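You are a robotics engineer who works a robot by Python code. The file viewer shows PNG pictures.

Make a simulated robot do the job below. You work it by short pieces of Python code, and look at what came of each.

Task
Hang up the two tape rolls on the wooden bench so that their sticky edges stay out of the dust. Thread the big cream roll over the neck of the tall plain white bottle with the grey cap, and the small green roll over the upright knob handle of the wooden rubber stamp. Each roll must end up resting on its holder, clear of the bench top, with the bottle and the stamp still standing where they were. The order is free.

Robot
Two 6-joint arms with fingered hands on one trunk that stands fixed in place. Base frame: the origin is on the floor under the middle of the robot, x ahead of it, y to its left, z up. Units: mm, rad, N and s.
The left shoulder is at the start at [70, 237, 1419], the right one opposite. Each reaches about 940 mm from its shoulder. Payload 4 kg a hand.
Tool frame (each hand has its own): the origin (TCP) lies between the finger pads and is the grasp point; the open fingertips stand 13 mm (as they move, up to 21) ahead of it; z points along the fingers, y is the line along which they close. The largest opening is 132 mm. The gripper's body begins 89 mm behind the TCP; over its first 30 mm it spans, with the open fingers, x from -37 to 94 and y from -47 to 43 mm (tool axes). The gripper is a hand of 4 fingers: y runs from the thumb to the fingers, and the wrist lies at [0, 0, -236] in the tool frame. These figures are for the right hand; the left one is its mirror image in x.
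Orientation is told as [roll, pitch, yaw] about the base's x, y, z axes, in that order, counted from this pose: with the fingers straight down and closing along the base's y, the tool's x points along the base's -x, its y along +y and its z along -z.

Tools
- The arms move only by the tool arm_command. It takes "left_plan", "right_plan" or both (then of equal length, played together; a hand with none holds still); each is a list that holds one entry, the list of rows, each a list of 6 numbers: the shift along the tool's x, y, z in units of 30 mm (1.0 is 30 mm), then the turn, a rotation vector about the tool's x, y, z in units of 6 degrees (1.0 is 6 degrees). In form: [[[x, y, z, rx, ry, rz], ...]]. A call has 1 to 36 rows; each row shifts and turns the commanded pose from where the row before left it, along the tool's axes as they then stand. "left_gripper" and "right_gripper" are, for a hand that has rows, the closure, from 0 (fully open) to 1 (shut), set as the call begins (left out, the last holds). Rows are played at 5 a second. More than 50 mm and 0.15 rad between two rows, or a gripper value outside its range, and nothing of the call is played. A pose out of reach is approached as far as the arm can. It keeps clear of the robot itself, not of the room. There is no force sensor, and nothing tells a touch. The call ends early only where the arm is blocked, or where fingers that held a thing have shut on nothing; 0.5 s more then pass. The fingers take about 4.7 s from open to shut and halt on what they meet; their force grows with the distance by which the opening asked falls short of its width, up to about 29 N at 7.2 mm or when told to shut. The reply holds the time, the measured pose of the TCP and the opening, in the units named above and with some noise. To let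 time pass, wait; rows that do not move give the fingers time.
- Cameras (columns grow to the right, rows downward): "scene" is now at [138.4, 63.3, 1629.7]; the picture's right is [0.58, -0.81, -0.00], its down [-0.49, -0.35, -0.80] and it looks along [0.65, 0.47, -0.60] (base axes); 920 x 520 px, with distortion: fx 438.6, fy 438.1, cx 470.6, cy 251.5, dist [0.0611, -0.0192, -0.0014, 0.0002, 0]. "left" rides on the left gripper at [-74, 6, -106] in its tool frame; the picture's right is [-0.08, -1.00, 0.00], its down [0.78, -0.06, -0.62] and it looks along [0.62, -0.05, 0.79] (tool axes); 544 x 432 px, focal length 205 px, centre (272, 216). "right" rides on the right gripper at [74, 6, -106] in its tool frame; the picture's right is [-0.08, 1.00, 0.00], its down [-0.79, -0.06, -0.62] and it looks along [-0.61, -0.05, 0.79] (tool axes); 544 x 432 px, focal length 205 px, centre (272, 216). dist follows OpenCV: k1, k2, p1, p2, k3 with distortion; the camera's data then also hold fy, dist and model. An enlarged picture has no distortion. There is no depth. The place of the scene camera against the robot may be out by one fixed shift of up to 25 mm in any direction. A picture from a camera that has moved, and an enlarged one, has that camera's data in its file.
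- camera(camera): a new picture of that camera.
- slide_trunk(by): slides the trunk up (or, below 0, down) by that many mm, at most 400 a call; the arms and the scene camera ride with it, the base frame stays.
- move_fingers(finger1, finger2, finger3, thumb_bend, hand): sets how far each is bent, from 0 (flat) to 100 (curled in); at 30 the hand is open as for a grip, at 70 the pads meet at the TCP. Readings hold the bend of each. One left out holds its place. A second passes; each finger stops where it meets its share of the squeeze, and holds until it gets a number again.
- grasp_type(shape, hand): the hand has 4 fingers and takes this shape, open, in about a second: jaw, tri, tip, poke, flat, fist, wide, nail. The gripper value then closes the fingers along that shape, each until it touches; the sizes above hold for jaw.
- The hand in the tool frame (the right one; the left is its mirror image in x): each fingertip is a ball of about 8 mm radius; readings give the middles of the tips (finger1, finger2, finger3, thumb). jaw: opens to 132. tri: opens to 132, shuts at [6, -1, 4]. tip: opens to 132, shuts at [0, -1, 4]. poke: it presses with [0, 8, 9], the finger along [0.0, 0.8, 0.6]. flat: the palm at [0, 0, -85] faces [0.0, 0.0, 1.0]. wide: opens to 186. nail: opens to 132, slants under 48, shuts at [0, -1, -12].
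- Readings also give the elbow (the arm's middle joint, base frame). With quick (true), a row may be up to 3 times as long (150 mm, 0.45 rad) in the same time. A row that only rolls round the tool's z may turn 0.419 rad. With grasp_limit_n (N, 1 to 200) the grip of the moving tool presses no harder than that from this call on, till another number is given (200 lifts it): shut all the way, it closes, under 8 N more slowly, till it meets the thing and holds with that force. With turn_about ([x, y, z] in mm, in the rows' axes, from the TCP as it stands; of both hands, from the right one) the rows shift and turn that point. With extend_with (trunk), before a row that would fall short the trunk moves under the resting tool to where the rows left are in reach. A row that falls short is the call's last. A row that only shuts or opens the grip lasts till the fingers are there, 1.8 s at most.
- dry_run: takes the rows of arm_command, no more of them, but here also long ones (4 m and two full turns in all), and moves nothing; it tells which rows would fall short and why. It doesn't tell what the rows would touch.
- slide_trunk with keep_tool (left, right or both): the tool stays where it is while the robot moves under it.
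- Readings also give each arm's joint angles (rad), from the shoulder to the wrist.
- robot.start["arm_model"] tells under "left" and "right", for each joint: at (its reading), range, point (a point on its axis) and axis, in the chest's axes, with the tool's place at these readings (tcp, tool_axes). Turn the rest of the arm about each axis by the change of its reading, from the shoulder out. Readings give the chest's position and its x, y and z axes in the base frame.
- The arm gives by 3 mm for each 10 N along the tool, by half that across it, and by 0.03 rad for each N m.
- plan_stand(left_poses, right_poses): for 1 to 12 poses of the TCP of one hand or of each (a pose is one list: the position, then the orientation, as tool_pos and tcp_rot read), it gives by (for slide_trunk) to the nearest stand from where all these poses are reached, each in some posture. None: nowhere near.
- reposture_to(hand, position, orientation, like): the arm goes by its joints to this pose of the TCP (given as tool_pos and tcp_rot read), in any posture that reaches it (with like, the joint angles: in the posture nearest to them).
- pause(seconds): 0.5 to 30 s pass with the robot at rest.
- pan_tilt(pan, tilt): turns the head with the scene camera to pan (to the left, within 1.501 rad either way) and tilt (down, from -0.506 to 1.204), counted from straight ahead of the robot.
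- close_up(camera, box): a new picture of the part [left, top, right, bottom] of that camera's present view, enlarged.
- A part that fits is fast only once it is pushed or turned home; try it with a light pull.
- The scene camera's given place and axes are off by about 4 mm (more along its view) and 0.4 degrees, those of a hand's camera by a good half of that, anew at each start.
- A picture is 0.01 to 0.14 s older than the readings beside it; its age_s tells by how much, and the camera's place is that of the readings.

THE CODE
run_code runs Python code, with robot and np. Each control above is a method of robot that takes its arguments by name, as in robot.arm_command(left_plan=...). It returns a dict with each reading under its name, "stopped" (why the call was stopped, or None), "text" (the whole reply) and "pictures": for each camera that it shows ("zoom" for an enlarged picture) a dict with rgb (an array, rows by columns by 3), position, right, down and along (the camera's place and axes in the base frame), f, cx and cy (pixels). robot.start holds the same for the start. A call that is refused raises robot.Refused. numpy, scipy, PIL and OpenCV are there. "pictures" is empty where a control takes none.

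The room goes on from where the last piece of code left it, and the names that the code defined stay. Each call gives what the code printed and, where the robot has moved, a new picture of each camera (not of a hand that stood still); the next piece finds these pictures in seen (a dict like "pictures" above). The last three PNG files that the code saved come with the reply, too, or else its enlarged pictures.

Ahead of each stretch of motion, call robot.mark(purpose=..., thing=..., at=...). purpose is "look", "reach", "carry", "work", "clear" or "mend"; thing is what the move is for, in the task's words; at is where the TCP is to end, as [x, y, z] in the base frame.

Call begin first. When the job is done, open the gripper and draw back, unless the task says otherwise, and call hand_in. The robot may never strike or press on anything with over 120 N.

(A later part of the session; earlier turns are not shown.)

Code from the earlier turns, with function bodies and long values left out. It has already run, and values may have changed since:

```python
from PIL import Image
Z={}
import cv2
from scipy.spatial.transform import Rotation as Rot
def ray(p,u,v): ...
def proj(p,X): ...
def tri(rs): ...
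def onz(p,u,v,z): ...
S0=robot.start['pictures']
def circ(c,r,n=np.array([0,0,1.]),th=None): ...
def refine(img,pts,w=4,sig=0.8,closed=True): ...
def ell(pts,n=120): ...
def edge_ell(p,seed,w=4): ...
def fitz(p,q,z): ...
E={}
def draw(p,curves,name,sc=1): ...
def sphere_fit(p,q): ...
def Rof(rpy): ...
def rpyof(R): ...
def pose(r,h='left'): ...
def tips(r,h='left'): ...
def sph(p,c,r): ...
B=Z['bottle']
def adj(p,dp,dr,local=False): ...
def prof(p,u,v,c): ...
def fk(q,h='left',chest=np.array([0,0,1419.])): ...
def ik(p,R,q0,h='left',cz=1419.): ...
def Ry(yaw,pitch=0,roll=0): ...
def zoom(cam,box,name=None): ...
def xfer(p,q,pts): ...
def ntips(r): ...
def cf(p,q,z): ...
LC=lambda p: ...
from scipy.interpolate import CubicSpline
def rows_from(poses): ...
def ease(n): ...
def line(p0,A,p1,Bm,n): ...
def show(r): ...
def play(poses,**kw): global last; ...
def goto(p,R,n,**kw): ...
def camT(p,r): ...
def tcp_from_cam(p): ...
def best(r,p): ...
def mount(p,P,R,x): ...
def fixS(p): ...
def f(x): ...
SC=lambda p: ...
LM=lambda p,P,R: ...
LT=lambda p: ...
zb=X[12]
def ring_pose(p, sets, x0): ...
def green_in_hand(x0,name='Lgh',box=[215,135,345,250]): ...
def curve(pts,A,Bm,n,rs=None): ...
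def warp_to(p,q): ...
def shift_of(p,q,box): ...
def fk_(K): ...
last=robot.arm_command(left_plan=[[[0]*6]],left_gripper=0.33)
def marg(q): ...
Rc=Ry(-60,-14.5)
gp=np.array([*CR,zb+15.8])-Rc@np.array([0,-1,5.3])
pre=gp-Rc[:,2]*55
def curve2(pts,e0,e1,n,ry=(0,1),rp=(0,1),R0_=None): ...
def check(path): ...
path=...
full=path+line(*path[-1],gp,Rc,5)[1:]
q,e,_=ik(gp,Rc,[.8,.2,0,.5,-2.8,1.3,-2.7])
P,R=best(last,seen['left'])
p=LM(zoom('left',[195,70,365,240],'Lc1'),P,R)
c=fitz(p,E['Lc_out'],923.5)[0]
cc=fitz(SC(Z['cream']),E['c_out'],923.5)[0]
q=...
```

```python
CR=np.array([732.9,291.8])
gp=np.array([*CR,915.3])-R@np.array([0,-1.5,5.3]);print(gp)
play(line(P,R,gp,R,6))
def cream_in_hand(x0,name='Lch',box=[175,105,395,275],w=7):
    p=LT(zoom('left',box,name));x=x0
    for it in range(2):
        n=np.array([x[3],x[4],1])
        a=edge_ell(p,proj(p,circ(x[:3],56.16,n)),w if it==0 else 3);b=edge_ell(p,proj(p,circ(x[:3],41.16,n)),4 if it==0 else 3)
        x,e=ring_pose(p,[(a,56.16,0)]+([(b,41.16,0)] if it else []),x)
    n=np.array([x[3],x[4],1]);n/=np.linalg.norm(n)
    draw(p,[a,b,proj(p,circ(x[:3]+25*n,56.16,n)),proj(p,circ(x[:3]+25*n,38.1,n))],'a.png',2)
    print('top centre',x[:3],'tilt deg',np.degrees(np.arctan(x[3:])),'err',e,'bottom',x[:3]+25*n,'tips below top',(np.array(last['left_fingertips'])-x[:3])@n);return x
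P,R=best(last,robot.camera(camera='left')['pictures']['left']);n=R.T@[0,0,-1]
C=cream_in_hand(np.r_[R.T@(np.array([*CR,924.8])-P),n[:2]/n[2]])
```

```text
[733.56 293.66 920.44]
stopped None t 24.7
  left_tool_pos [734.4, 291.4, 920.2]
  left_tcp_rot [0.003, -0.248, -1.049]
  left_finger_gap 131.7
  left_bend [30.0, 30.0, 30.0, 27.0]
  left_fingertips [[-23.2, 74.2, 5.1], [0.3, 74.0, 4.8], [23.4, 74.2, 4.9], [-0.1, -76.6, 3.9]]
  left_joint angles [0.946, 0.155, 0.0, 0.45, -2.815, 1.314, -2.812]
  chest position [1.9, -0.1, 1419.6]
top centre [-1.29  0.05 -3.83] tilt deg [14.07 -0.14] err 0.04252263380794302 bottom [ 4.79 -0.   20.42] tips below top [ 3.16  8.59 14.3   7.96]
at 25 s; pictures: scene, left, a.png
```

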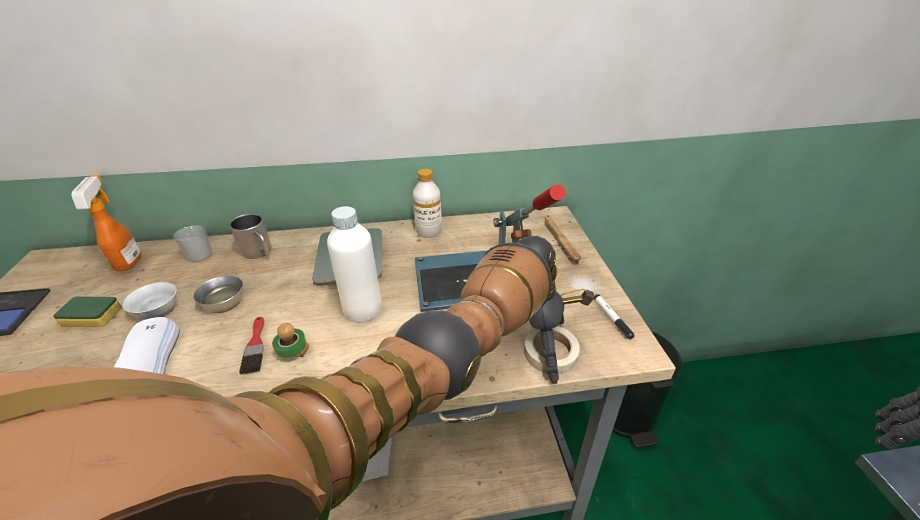

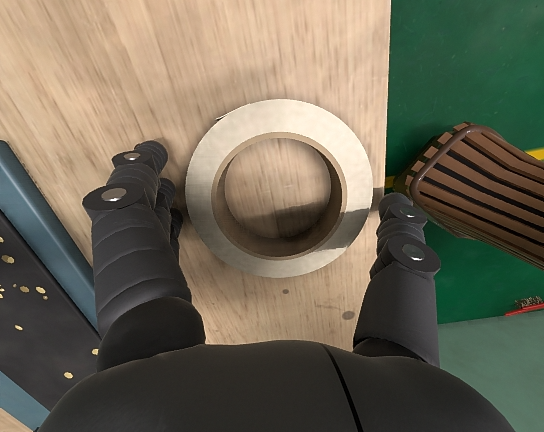

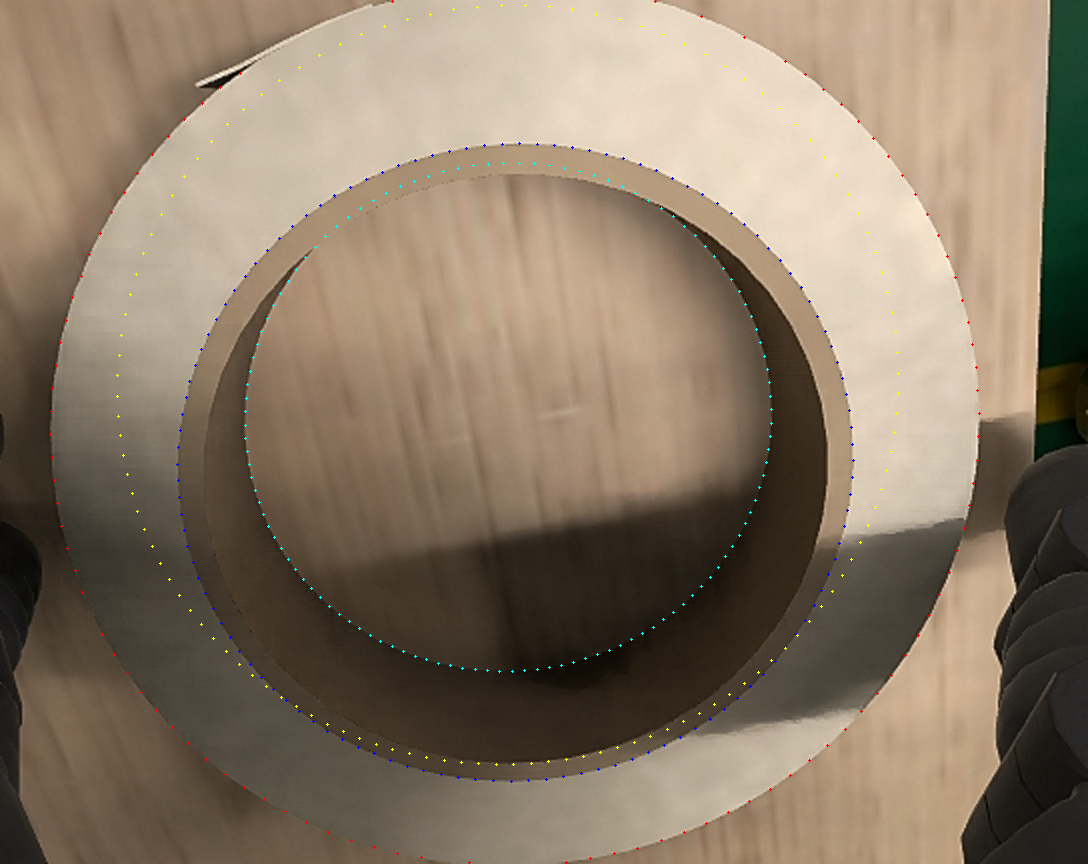

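```python
last=robot.arm_command(left_plan=[[[0.015,0,0.04,0,0,0]]+[[0]*6]*6],left_gripper=1.0,grasp_limit_n=14);show(last)
C=cream_in_hand(C+[0,-2,-1,0,0],box=[165,90,400,285])
```

```text
stopped None t 26.5
  left_tool_pos [734.4, 292.7, 920.2]
  left_tcp_rot [0.008, -0.243, -1.052]
  left_finger_gap 103.4
  left_bend [40.0, 38.0, 41.0, 37.0]
  left_fingertips [[-23.0, 57.6, 4.3], [0.5, 61.2, 5.6], [22.5, 54.4, 4.6], [0.0, -66.3, 4.1]]
  left_joint angles [0.948, 0.155, 0.0, 0.443, -2.815, 1.307, -2.815]
  chest position [1.7, -0.1, 1419.6]
top centre [-1.99 -2.21 -4.65] tilt deg [14.   -0.25] err 0.04463257907318772 bottom [ 4.06 -2.31 19.6 ] tips below top [ 3.35 10.28 14.66  9.25]
at 26 s; pictures: scene, left, a.png
```

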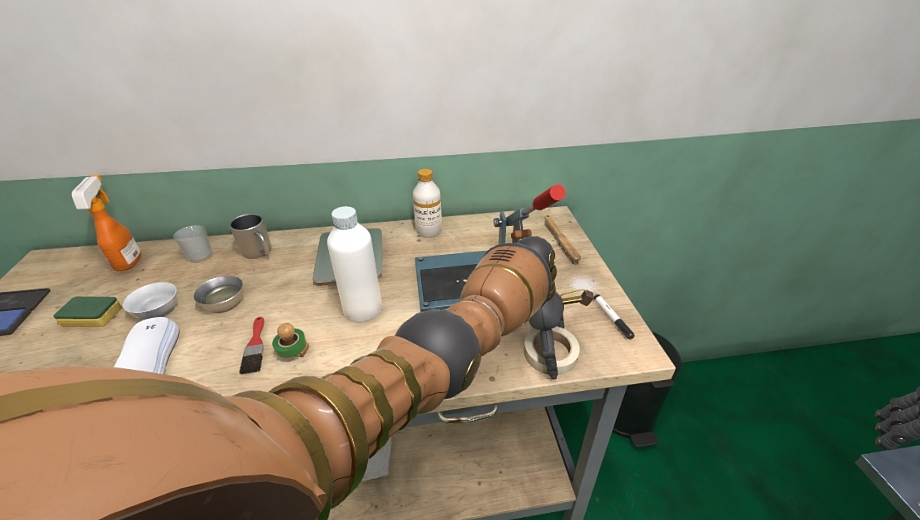

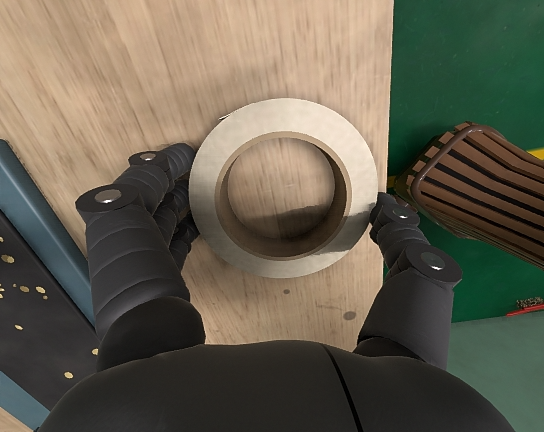

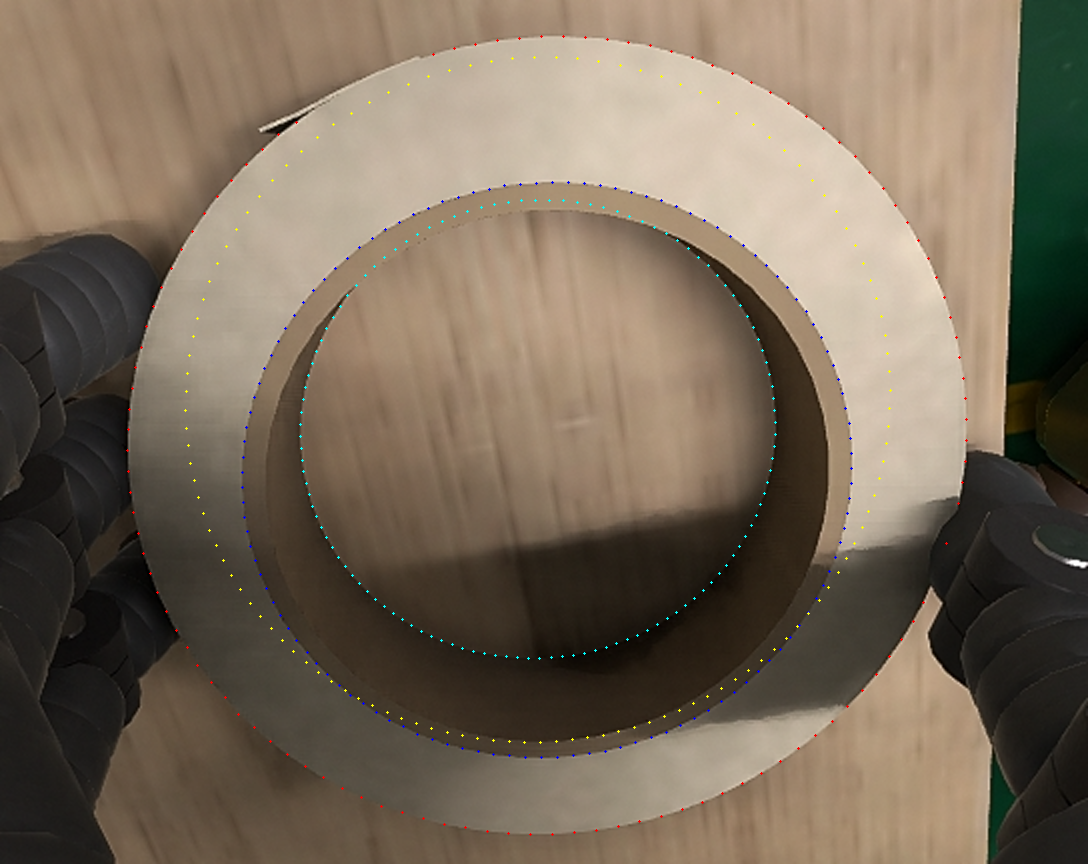

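```python
P,R=best(last,seen['left'])
def nrm(x): n=np.array([x[3],x[4],1]);return n/np.linalg.norm(n)
cb=C[:3]+25*nrm(C)
Rb=Ry(0,-14.0);hov=np.array([592.5,707,1182])-Rb@cb;print(hov)
path=curve2([P,P+[-1,3,40],[716,360,1060],[680,470,1160],[640,585,1211],[612,660,1212],hov],(-60.2,-14),(0,-14),21,(.15,.95),(0,1),R)
check(path)
print(robot.dry_run(left_plan=rows_from(path+line(*path[-1],hov-[0,0,68],Rb,5)[1:]))['text'])
```

```text
[ 591.7   709.31 1202.  ]
max step 36.45892887246686 0.06877223779721495
[734. 293. 920.] bottle 438.0 482.0 382.0 e 0.0 [2.01 0.56 0.39 0.04 0.71 0.19]
[733. 293. 932.] bottle 438.0 482.0 381.0 e 0.0 [2.03 0.56 0.46 0.05 0.65 0.2 ]
[733. 294. 949.] bottle 436.0 481.0 380.0 e 0.0 [2.05 0.56 0.56 0.05 0.58 0.22]
[732. 298. 969.] bottle 432.0 477.0 376.0 e 0.0 [2.05 0.57 0.65 0.06 0.51 0.24]
[730. 307. 991.] bottle 423.0 467.0 368.0 e 0.0 [2.03 0.59 0.75 0.07 0.44 0.3 ]
[ 726.  321. 1015.] bottle 408.0 451.0 354.0 e 0.0 [2.01 0.62 0.84 0.08 0.38 0.36]
[ 721.  341. 1039.] bottle 388.0 430.0 335.0 e 0.0 [2.01 0.66 0.91 0.11 0.32 0.42]
[ 715.  363. 1064.] bottle 365.0 406.0 313.0 e 0.0 [2.   0.7  0.98 0.14 0.26 0.48]
[ 708.  387. 1088.] bottle 340.0 380.0 290.0 e 0.0 [2.01 0.75 1.03 0.17 0.22 0.54]
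[ 700.  412. 1113.] bottle 314.0 352.0 266.0 e 0.0 [2.01 0.81 1.07 0.2  0.17 0.6 ]
[ 691.  438. 1136.] bottle 286.0 323.0 241.0 e 0.0 [2.03 0.86 1.1  0.24 0.14 0.66]
[ 681.  466. 1157.] bottle 257.0 292.0 215.0 e 0.0 [2.04 0.92 1.12 0.27 0.11 0.71]
[ 671.  495. 1176.] bottle 226.0 259.0 187.0 e 0.0 [2.05 0.98 1.12 0.3  0.09 0.75]
[ 661.  526. 1192.] bottle 194.0 225.0 158.0 e 0.0 [2.05 1.03 1.1  0.32 0.08 0.79]
[ 650.  556. 1204.] bottle 161.0 191.0 131.0 e 0.0 [2.03 1.09 1.08 0.34 0.08 0.81]
[ 639.  587. 1211.] bottle 129.0 158.0 104.0 e 0.0 [2.02 1.14 1.05 0.35 0.1  0.83]
[ 629.  615. 1214.] bottle 99.0 128.0 81.0 e 0.0 [2.01 1.18 1.01 0.36 0.12 0.85]
[ 619.  641. 1214.] bottle 71.0 100.0 63.0 e 0.0 [2.01 1.22 0.96 0.36 0.14 0.86]
[ 610.  664. 1211.] bottle 47.0 77.0 53.0 e 0.0 [2.   1.24 0.92 0.36 0.17 0.88]
[ 603.  683. 1208.] bottle 26.0 60.0 51.0 e 0.0 [2.   1.27 0.89 0.36 0.19 0.89]
[ 596.  698. 1205.] bottle 10.0 51.0 54.0 e 0.0 [2.   1.28 0.86 0.35 0.22 0.91]
[ 592.  709. 1202.] bottle 2.0 47.0 58.0 e 0.0 [1.99 1.29 0.82 0.35 0.23 0.88]
every row is in reach
left fingertips at the last pose, as now bent (base frame): [[614.0, 769.0, 1199.0], [592.0, 772.0, 1193.0], [570.0, 766.0, 1188.0], [592.0, 645.0, 1196.0]]
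every row is in reach
left fingertips at the last pose, as now bent (base frame): [[614.0, 769.0, 1131.0], [592.0, 772.0, 1124.0], [569.0, 766.0, 1120.0], [592.0, 645.0, 1127.0]]
at 26 s; pictures: scene
```

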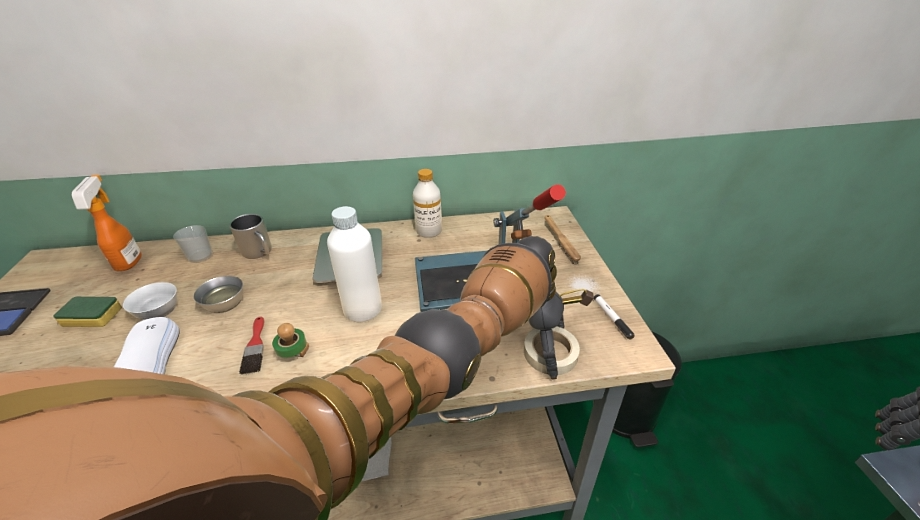

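```python
robot.mark(purpose='carry',thing='big cream roll',at=[591.7,709.3,1135])
play(path)
C=cream_in_hand(C,box=[165,90,400,285])
Image.fromarray(zoom('scene',[295,165,395,260],'sb1')['rgb']).save('b.png')
```

```text
stopped None t 31.1
  left_tool_pos [590.1, 711.8, 1198.8]
  left_tcp_rot [-0.005, -0.242, 0.002]
  left_finger_gap 98.9
  left_bend [41.0, 39.0, 42.0, 40.0]
  left_fingertips [[-22.8, 57.2, 4.5], [0.2, 60.5, 5.8], [22.5, 54.4, 4.6], [-0.1, -61.0, 3.7]]
  left_joint angles [0.97, 0.901, 0.0, 0.855, -2.498, 1.768, -2.119]
  chest position [1.9, 0.3, 1419.6]
top centre [-1.93 -0.83 -4.77] tilt deg [13.55 -0.64] err 0.043815843545885226 bottom [ 3.93 -1.11 19.54] tips below top [ 3.49 10.1  14.22  9.32]
at 31 s; pictures: scene, left, a.png, b.png
```

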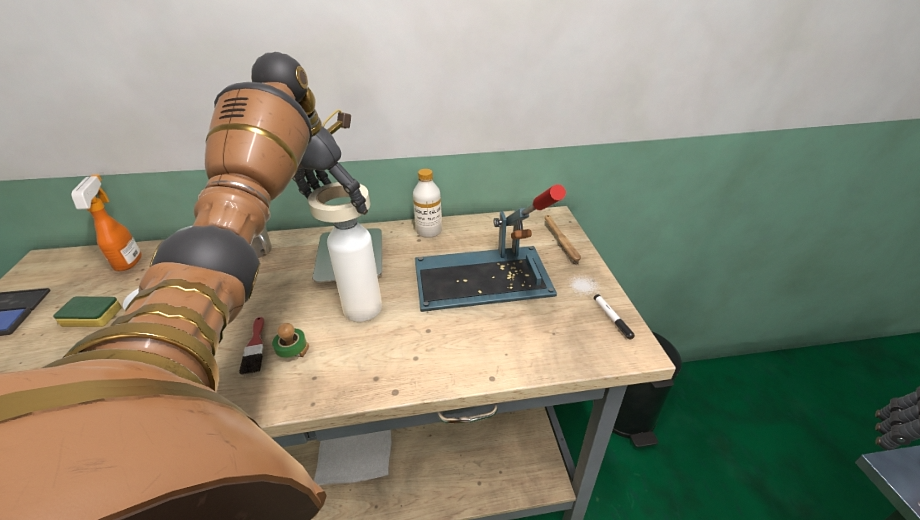

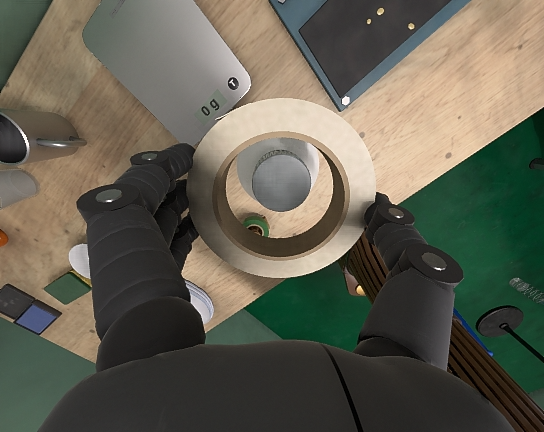

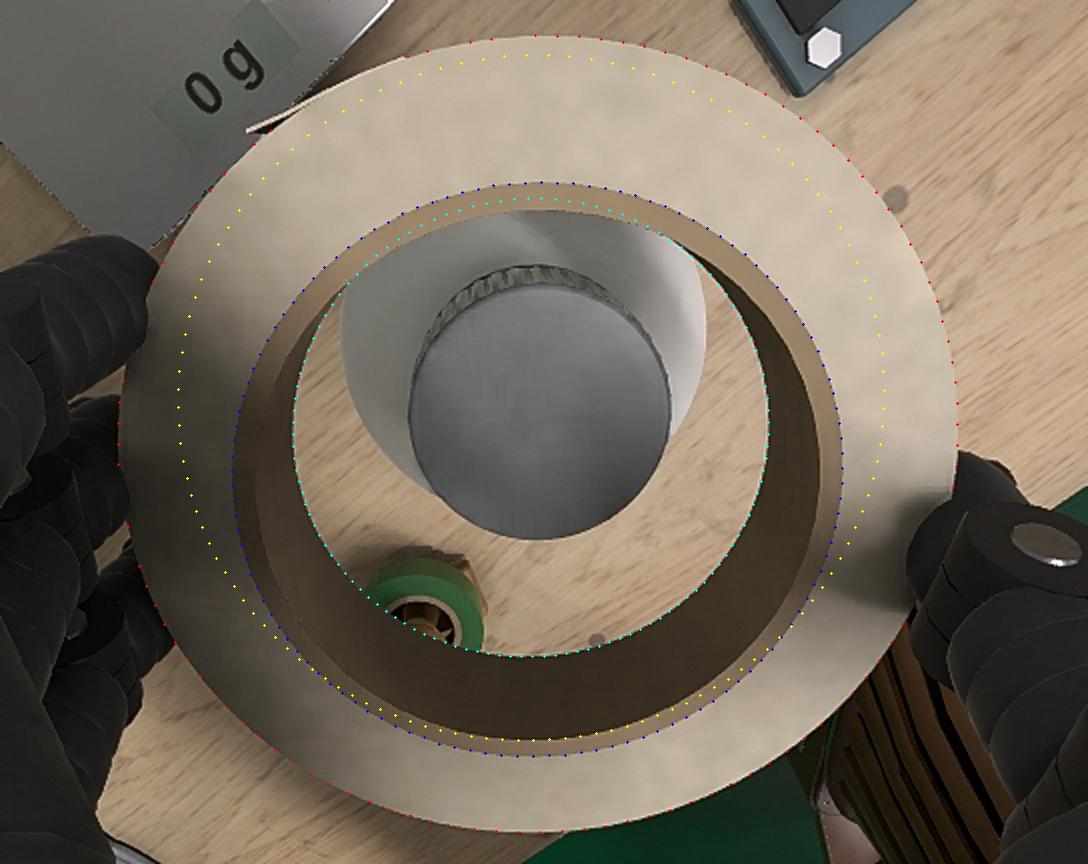

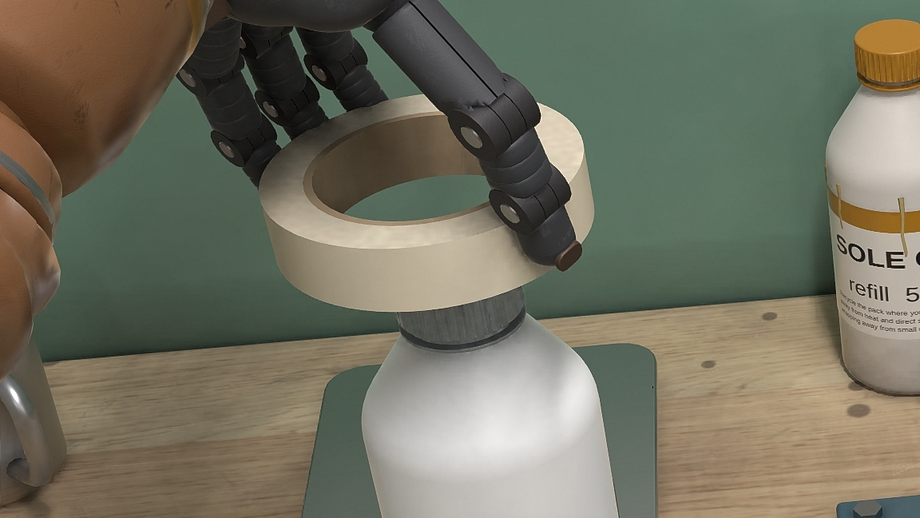

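```python
P,R=best(last,seen['left']);print(P,np.degrees(rpyof(R)))
h=LM(Z['Lch'],P,R)
q=edge_ell(h,np.array([(409,415),(540,284),(671,410),(540,540),(447,320),(633,502),(447,503),(632,320)])/2,2)
for z in (1162,1165,1168): print(z,fitz(h,q,z),fitz(SC(B),E['cap'],z)[0])
s=Z['sb1'];ct=P+R@C[:3];nn=R@nrm(C);print('roll top',ct,'axis',nn*57.3)
qs_=edge_ell(s,[(259,190),(290,143),(400,97),(560,113),(584,150),(470,238),(380,249),(290,230)],3)
print('roll by scene',fitz(SC(s),qs_,ct[2]))
print('bottle shift',shift_of(B,s,(350,350,630,495))[:2])
cs_=fitz(SC(B),E['cap'],1166)[0];print(cs_)
Lp=np.array([(400,336),(390,352),(380,369),(371,386),(365,402),(362,420),(363,445),(367,475)],float);Rp=np.array([(527,315),(545,327),(562,340),(578,354),(590,371),(597,390),(602,425),(607,470)],float)
cv=[]
for pts in (Lp,Rp):
    pp=CubicSpline(np.arange(8),pts)(np.linspace(0,7,22));pp,_=refine(s['rgb'],pp,3,closed=False);cv.append(pp)
    # largest circle at each height that stays inside the silhouette
    pp2=CubicSpline(np.arange(22),pp)(np.linspace(0,21,200))
    print([(z,round(min(np.linalg.norm(onz(SC(s),u,v,z)[:2]-cs_[:2]) for u,v in pp2),1)) for z in (1130,1125,1120,1117,1114,1111,1108,1100,1090)])
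draw(s,cv+[qs_],'b.png');draw(h,[q],'a.png',2)
```

```text
[ 589.6   711.71 1197.96] [ -0.28 -13.97   0.14]
1162 (array([591.37, 708.1 ,  23.02]), np.float64(0.19993639836947633)) [596.04 712.7   23.01]
1165 (array([592.19, 708.36,  22.58]), np.float64(0.19610325563387124)) [593.03 708.55  22.86]
1168 (array([593.01, 708.62,  22.14]), np.float64(0.19227027760857834)) [590.03 704.41  22.71]
roll top [ 590.32  710.9  1203.06] axis [  0.43  -0.89 -57.29]
roll by scene (array([589.71, 709.44,  55.62]), np.float64(0.7070782295745668))
bottle shift (array([ 3.33, 15.33]), np.float32(0.9144926))
[592.03 707.17  22.81]
[(1130, np.float64(24.9)), (1125, np.float64(28.8)), (1120, np.float64(32.4)), (1117, np.float64(34.4)), (1114, np.float64(36.5)), (1111, np.float64(38.6)), (1108, np.float64(40.4)), (1100, np.float64(43.6)), (1090, np.float64(43.9))]
[(1130, np.float64(25.2)), (1125, np.float64(28.7)), (1120, np.float64(32.2)), (1117, np.float64(34.3)), (1114, np.float64(36.5)), (1111, np.float64(38.5)), (1108, np.float64(40.4)), (1100, np.float64(43.5)), (1090, np.float64(44.0))]
at 31 s; pictures: b.png, a.png
```

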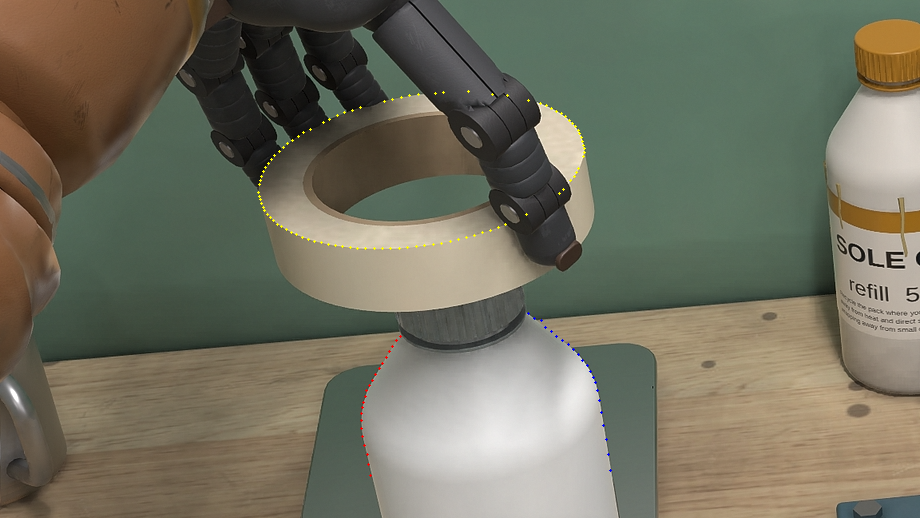

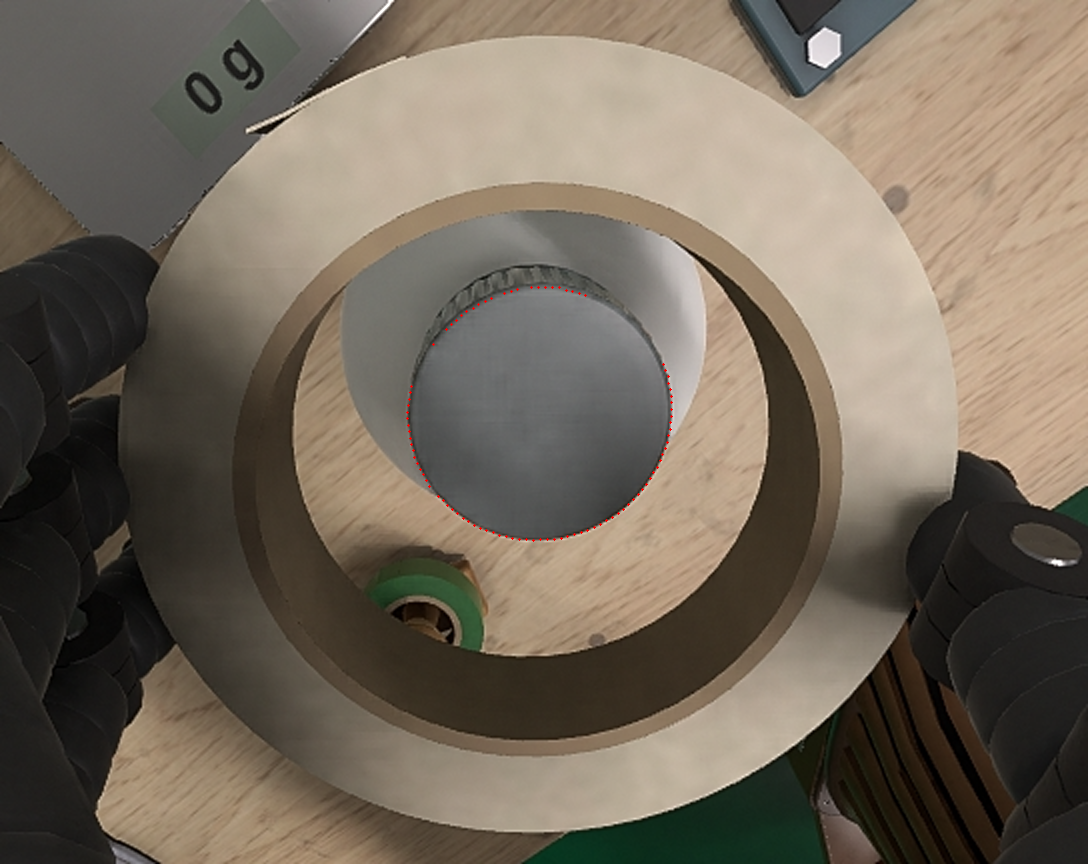

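```python
Rl=Rot.from_rotvec(np.cross(nn,[0,0,-1])).as_matrix()@R
cb=C[:3]+25*nrm(C);t=np.array([592.3,708.3,1111.8])-Rl@cb;print(t)
play(line(P,R,t,Rl,10))
C2=cream_in_hand(C,box=[165,90,400,285])
Image.fromarray(zoom('scene',[295,185,395,280],'sb2')['rgb']).save('b.png')
```

```text
[ 591.54  709.19 1131.72]
stopped None t 33.4
  left_tool_pos [594.0, 710.3, 1131.8]
  left_tcp_rot [0.009, -0.234, -0.001]
  left_finger_gap 98.9
  left_bend [41.0, 39.0, 42.0, 40.0]
  left_fingertips [[-22.8, 57.2, 4.5], [0.2, 60.5, 5.8], [22.5, 54.4, 4.6], [-0.1, -61.0, 3.7]]
  left_joint angles [0.859, 0.876, 0.0, 0.829, -2.475, 1.648, -2.119]
  chest position [2.0, 0.2, 1419.6]
top centre [-1.92 -0.86 -4.77] tilt deg [13.52 -0.53] err 0.06202481426180044 bottom [ 3.92 -1.09 19.53] tips below top [ 3.61 10.22 14.32  9.2 ]
at 33 s; pictures: scene, left, a.png, b.png
```

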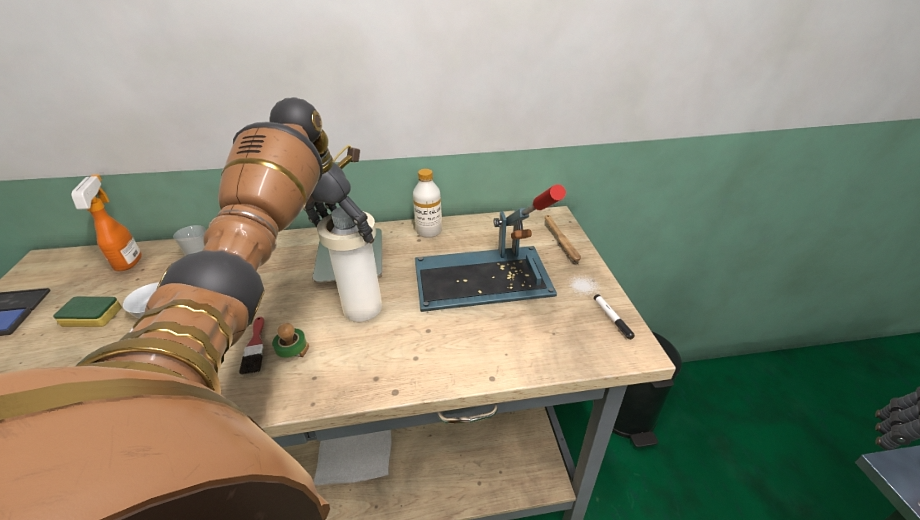

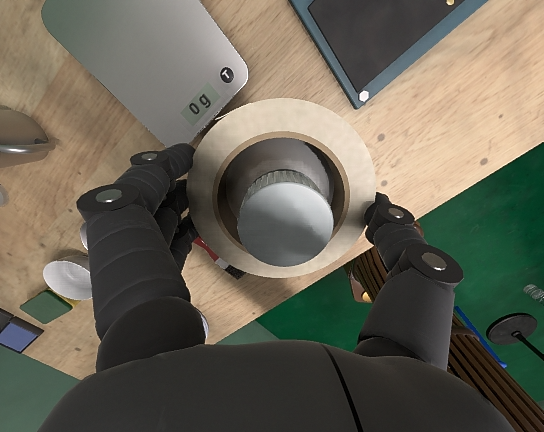

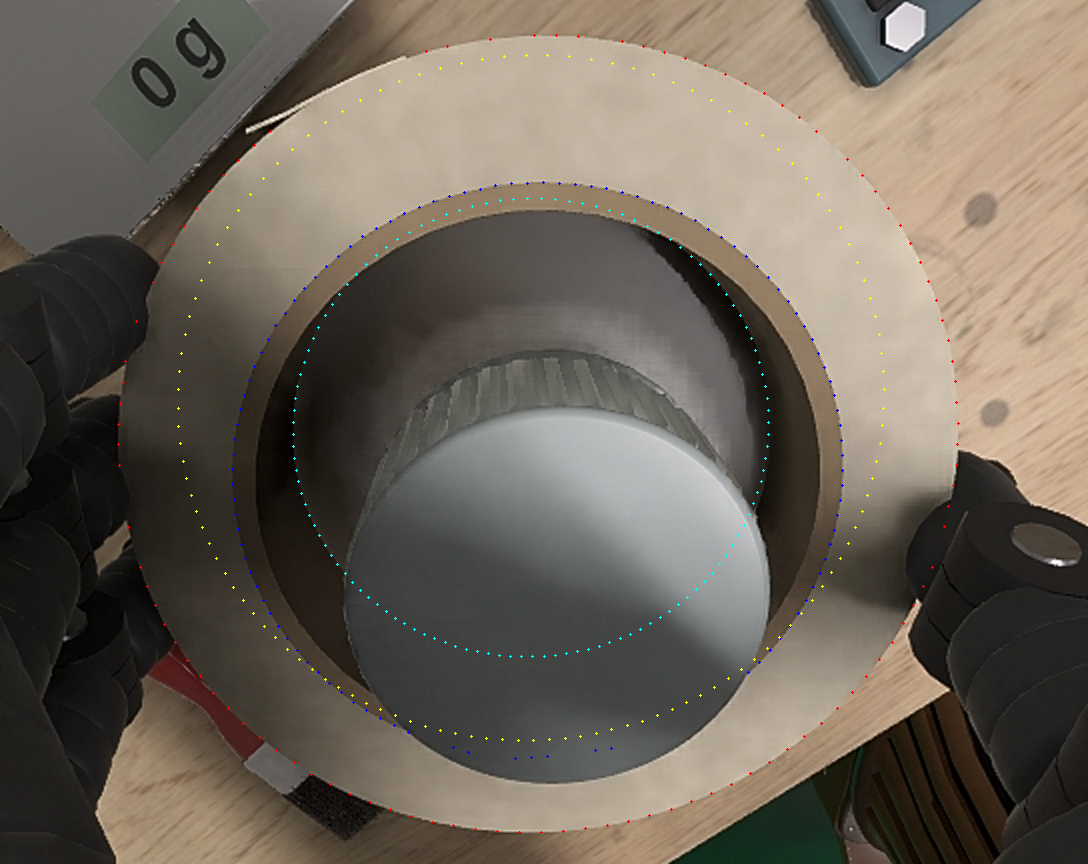

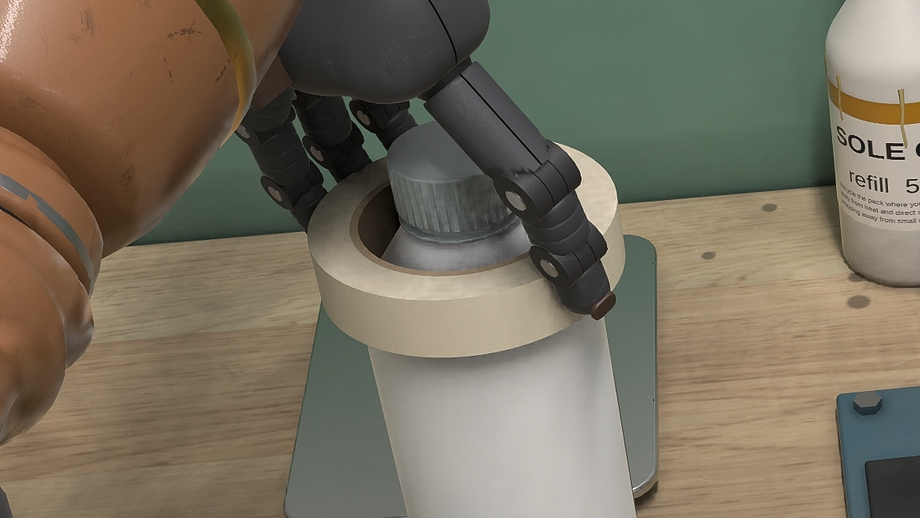

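```python
P,R=best(last,seen['left']);h=LM(Z['Lch'],P,R);print(P)
q=edge_ell(h,np.array([(346,600),(555,407),(769,590),(553,783),(405,468),(705,725),(405,730),(708,458)])/2,3)
ct=P+R@C2[:3];print('roll bottom',ct+25*(R@nrm(C2)),R@nrm(C2)*57.3)
for z in (1163,1165,1167): print(z,fitz(h,q,z))
s=Z['sb2'];w,M=warp_to(B,s)
e=cv2.Canny(cv2.GaussianBlur(w,(0,0),1.2),20,50);im=s['rgb'].copy();im[e>0]=(255,0,0);Image.fromarray(im).save('b.png')
```

```text
[ 593.08  708.96 1131.54]
roll bottom [ 593.8   708.06 1111.62] [ -0.1    0.02 -57.3 ]
1163 (array([591.95, 706.72,  23.33]), np.float64(0.11040608984266548))
1165 (array([593.  , 706.96,  22.81]), np.float64(0.10791399833492826))
1167 (array([594.06, 707.2 ,  22.28]), np.float64(0.10542237286156249))
at 33 s; pictures: b.png
```

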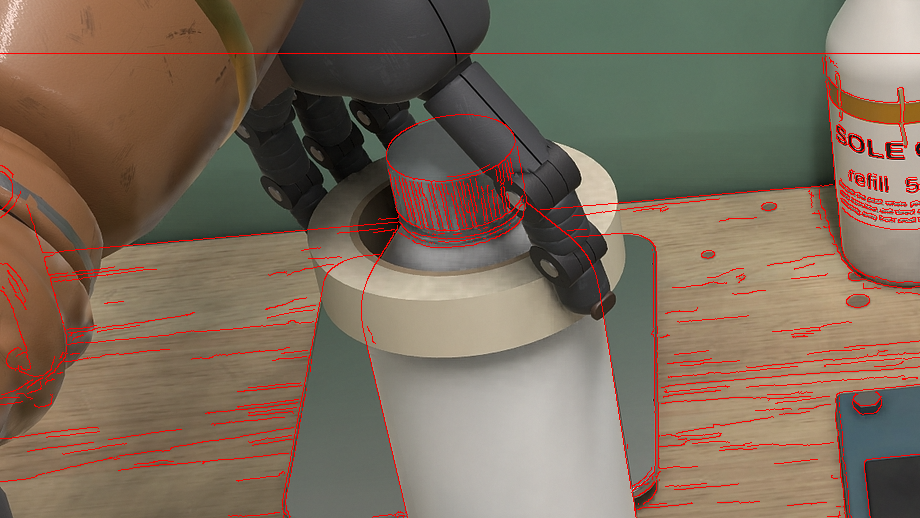

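```python
robot.mark(purpose='clear',thing='big cream roll',at=[555,670,1260])
last=robot.arm_command(left_plan=[[[0]*6]],left_gripper=0.0);show(last)
C3=cream_in_hand(C2,box=[165,90,400,285])
P,R=best(last,robot.camera(camera='left')['pictures']['left'])
path=curve2([P,P+[-2,0,45],[585,700,1222],[590,650,1262],[615,590,1270]],(0,-13.5),(-5,-24),12,(.4,1),(.35,1),R)
check(path)
```

```text
stopped None t 34.6
  left_tool_pos [593.9, 709.6, 1132.2]
  left_tcp_rot [0.009, -0.234, -0.001]
  left_finger_gap 131.3
  left_bend [30.0, 30.0, 30.0, 31.0]
  left_fingertips [[-22.4, 74.8, 4.7], [-0.5, 74.5, 5.6], [23.3, 74.0, 4.3], [0.5, -75.8, 3.3]]
  left_joint angles [0.857, 0.876, 0.0, 0.834, -2.473, 1.648, -2.115]
  chest position [1.8, 0.1, 1419.6]
top centre [-1.49 -0.65 -0.27] tilt deg [18.36 -2.85] err 0.320245775045597 bottom [ 6.37 -1.83 23.43] tips below top [-5.42  2.34  8.62  7.56]
max step 24.99104535065611 0.028968204372132503
[ 593.  710. 1132.] bottle 3.0 49.0 54.0 e 0.0 [2.02 1.28 0.79 0.38 0.36 0.88]
[ 593.  710. 1141.] bottle 3.0 49.0 54.0 e 0.0 [2.04 1.28 0.78 0.38 0.34 0.87]
[ 593.  710. 1156.] bottle 3.0 49.0 55.0 e 0.0 [2.06 1.28 0.79 0.37 0.32 0.87]
[ 591.  710. 1174.] bottle 3.0 47.0 56.0 e 0.0 [2.03 1.29 0.8  0.37 0.28 0.88]
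[ 589.  708. 1195.] bottle 3.0 44.0 59.0 e 0.0 [2.01 1.3  0.83 0.36 0.23 0.89]
[ 585.  702. 1218.] bottle 8.0 39.0 66.0 e 0.0 [2.02 1.32 0.9  0.4  0.19 0.92]
[ 584.  689. 1237.] bottle 20.0 37.0 74.0 e 0.0 [2.04 1.34 0.99 0.45 0.16 0.97]
[ 586.  669. 1253.] bottle 38.0 47.0 84.0 e 0.0 [2.05 1.35 1.09 0.51 0.13 1.03]
[ 591.  648. 1263.] bottle 59.0 65.0 95.0 e 0.0 [2.02 1.35 1.17 0.55 0.12 1.09]
[ 597.  628. 1268.] bottle 79.0 84.0 106.0 e 0.0 [2.   1.34 1.23 0.58 0.12 1.13]
[ 605.  611. 1269.] bottle 96.0 101.0 116.0 e 0.0 [1.98 1.33 1.2  0.59 0.14 1.16]
[ 611.  598. 1270.] bottle 110.0 114.0 125.0 e 0.0 [1.97 1.32 1.16 0.61 0.15 1.19]
[ 615.  590. 1270.] bottle 119.0 123.0 131.0 e 0.0 [1.95 1.32 1.14 0.62 0.17 1.2 ]
every row is in reach
left fingertips at the last pose, as now bent (base frame): [[644.0, 660.0, 1275.0], [623.0, 662.0, 1265.0], [602.0, 664.0, 1256.0], [609.0, 513.0, 1268.0]]
at 35 s; pictures: scene, left, a.png
```

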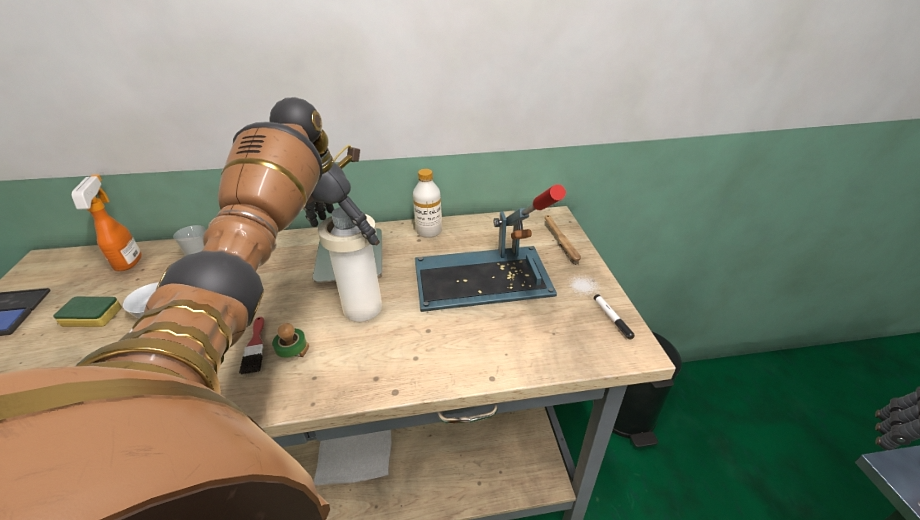

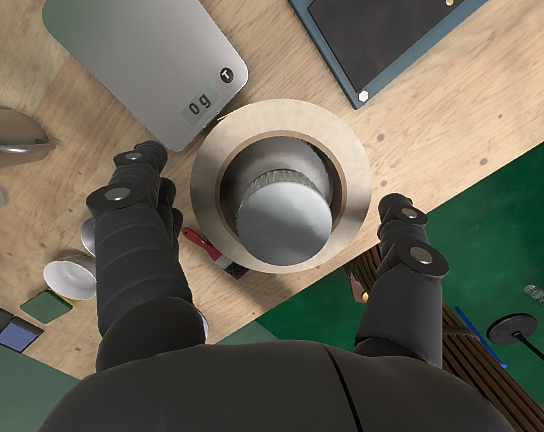

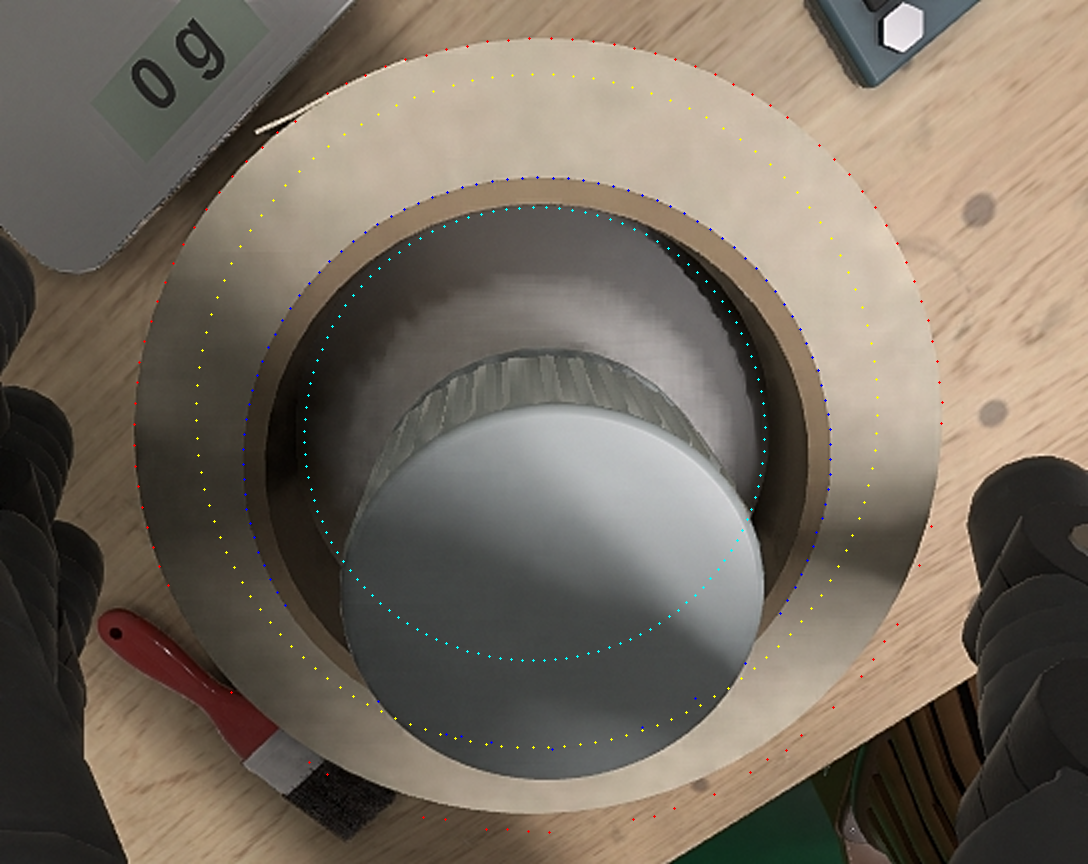

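```python
path=curve2([P,P+[-1,0,50],[587,709,1235],[572,706,1290]],(0,-13.5),(0,-23),10,(.4,1),(.35,1),R)
d=robot.dry_run(left_plan=rows_from(path));print(d['text'])
if d['text'].startswith('every'):
    robot.mark(purpose='clear',thing='big cream roll',at=[572,706,1290])
    play(path)
    s=zoom('scene',[235,195,415,380],'end');Image.fromarray(s['rgb']).save('a.png')
    s=zoom('scene',[300,195,395,275],'end2');Image.fromarray(s['rgb']).save('b.png')
    now=robot.camera(camera='scene')['pictures']['scene']['rgb']
    Image.fromarray(cv2.resize(cv2.addWeighted(now,.5,S0['scene']['rgb'],.5,0)[150:430,0:700],None,fx=2,fy=2,interpolation=cv2.INTER_CUBIC)).save('c.png')
```

```text
every row is in reach
left fingertips at the last pose, as now bent (base frame): [[594.0, 779.0, 1295.0], [574.0, 779.0, 1285.0], [552.0, 779.0, 1277.0], [573.0, 629.0, 1288.0]]
stopped None t 37.0
  left_tool_pos [571.3, 705.1, 1290.5]
  left_tcp_rot [-0.002, -0.401, 0.0]
  left_finger_gap 131.9
  left_bend [30.0, 30.0, 30.0, 30.0]
  left_fingertips [[-22.4, 74.8, 4.7], [-0.5, 74.5, 5.6], [23.3, 74.0, 4.3], [0.5, -75.8, 3.3]]
  left_joint angles [0.897, 1.058, 0.0, 1.114, -2.234, 1.812, -1.979]
  chest position [1.7, -0.1, 1419.6]
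at 37 s; pictures: scene, left, a.png, b.png, c.png
```

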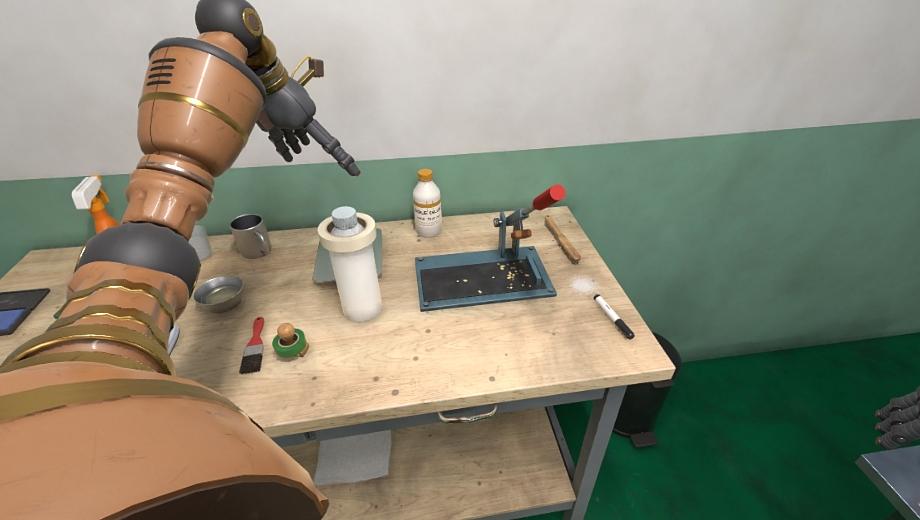

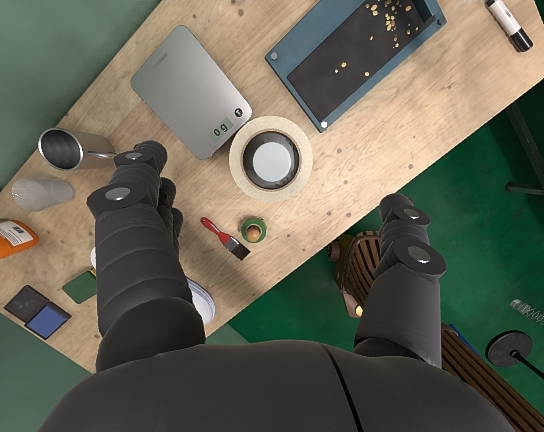

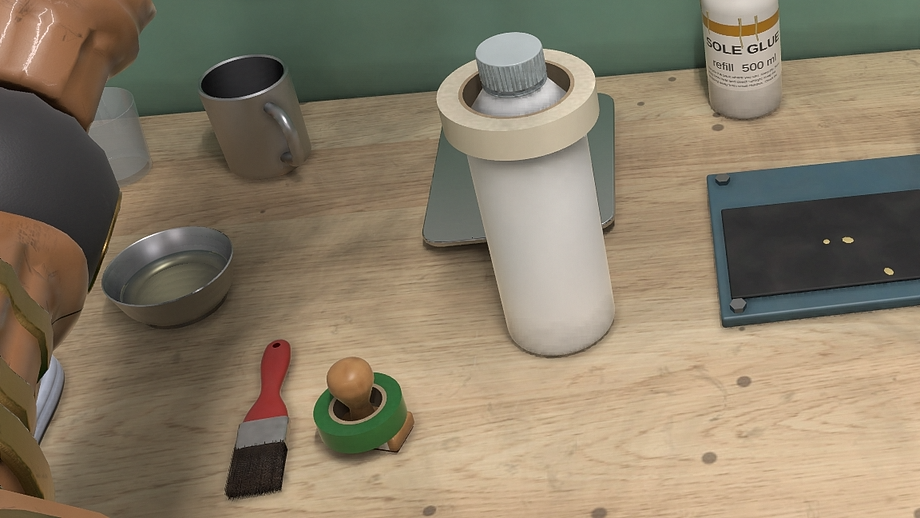

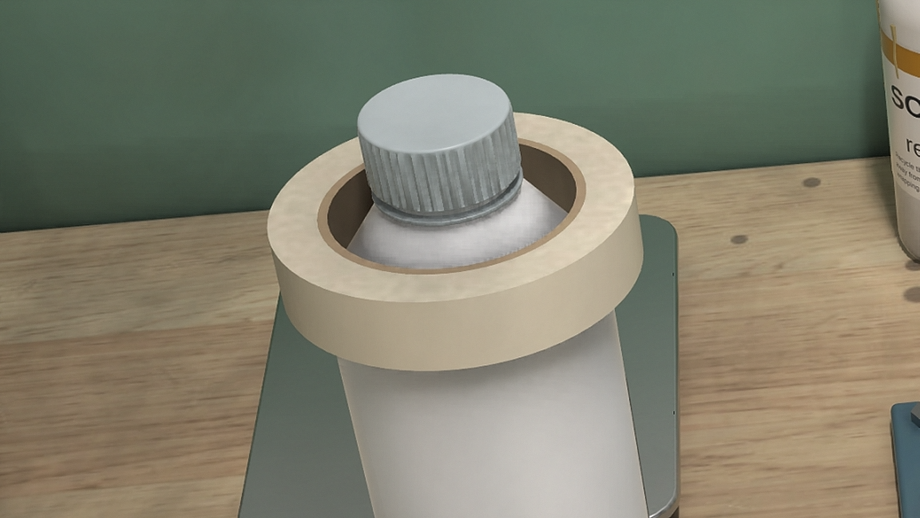

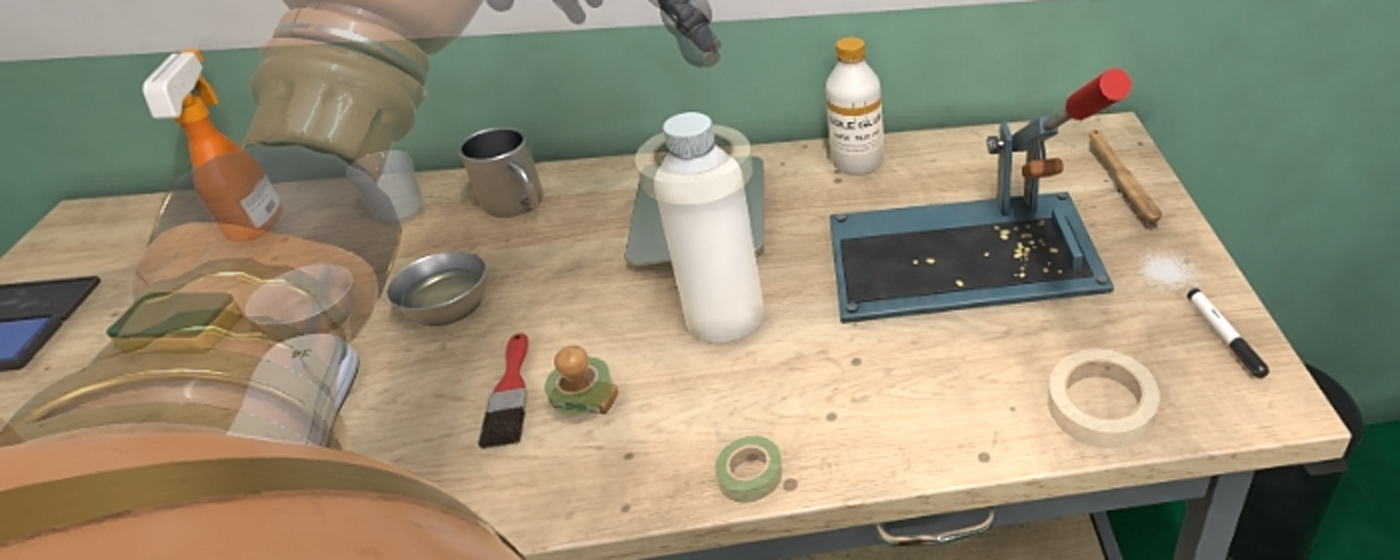

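Request:
hand_in()

```text
Handed in.
```

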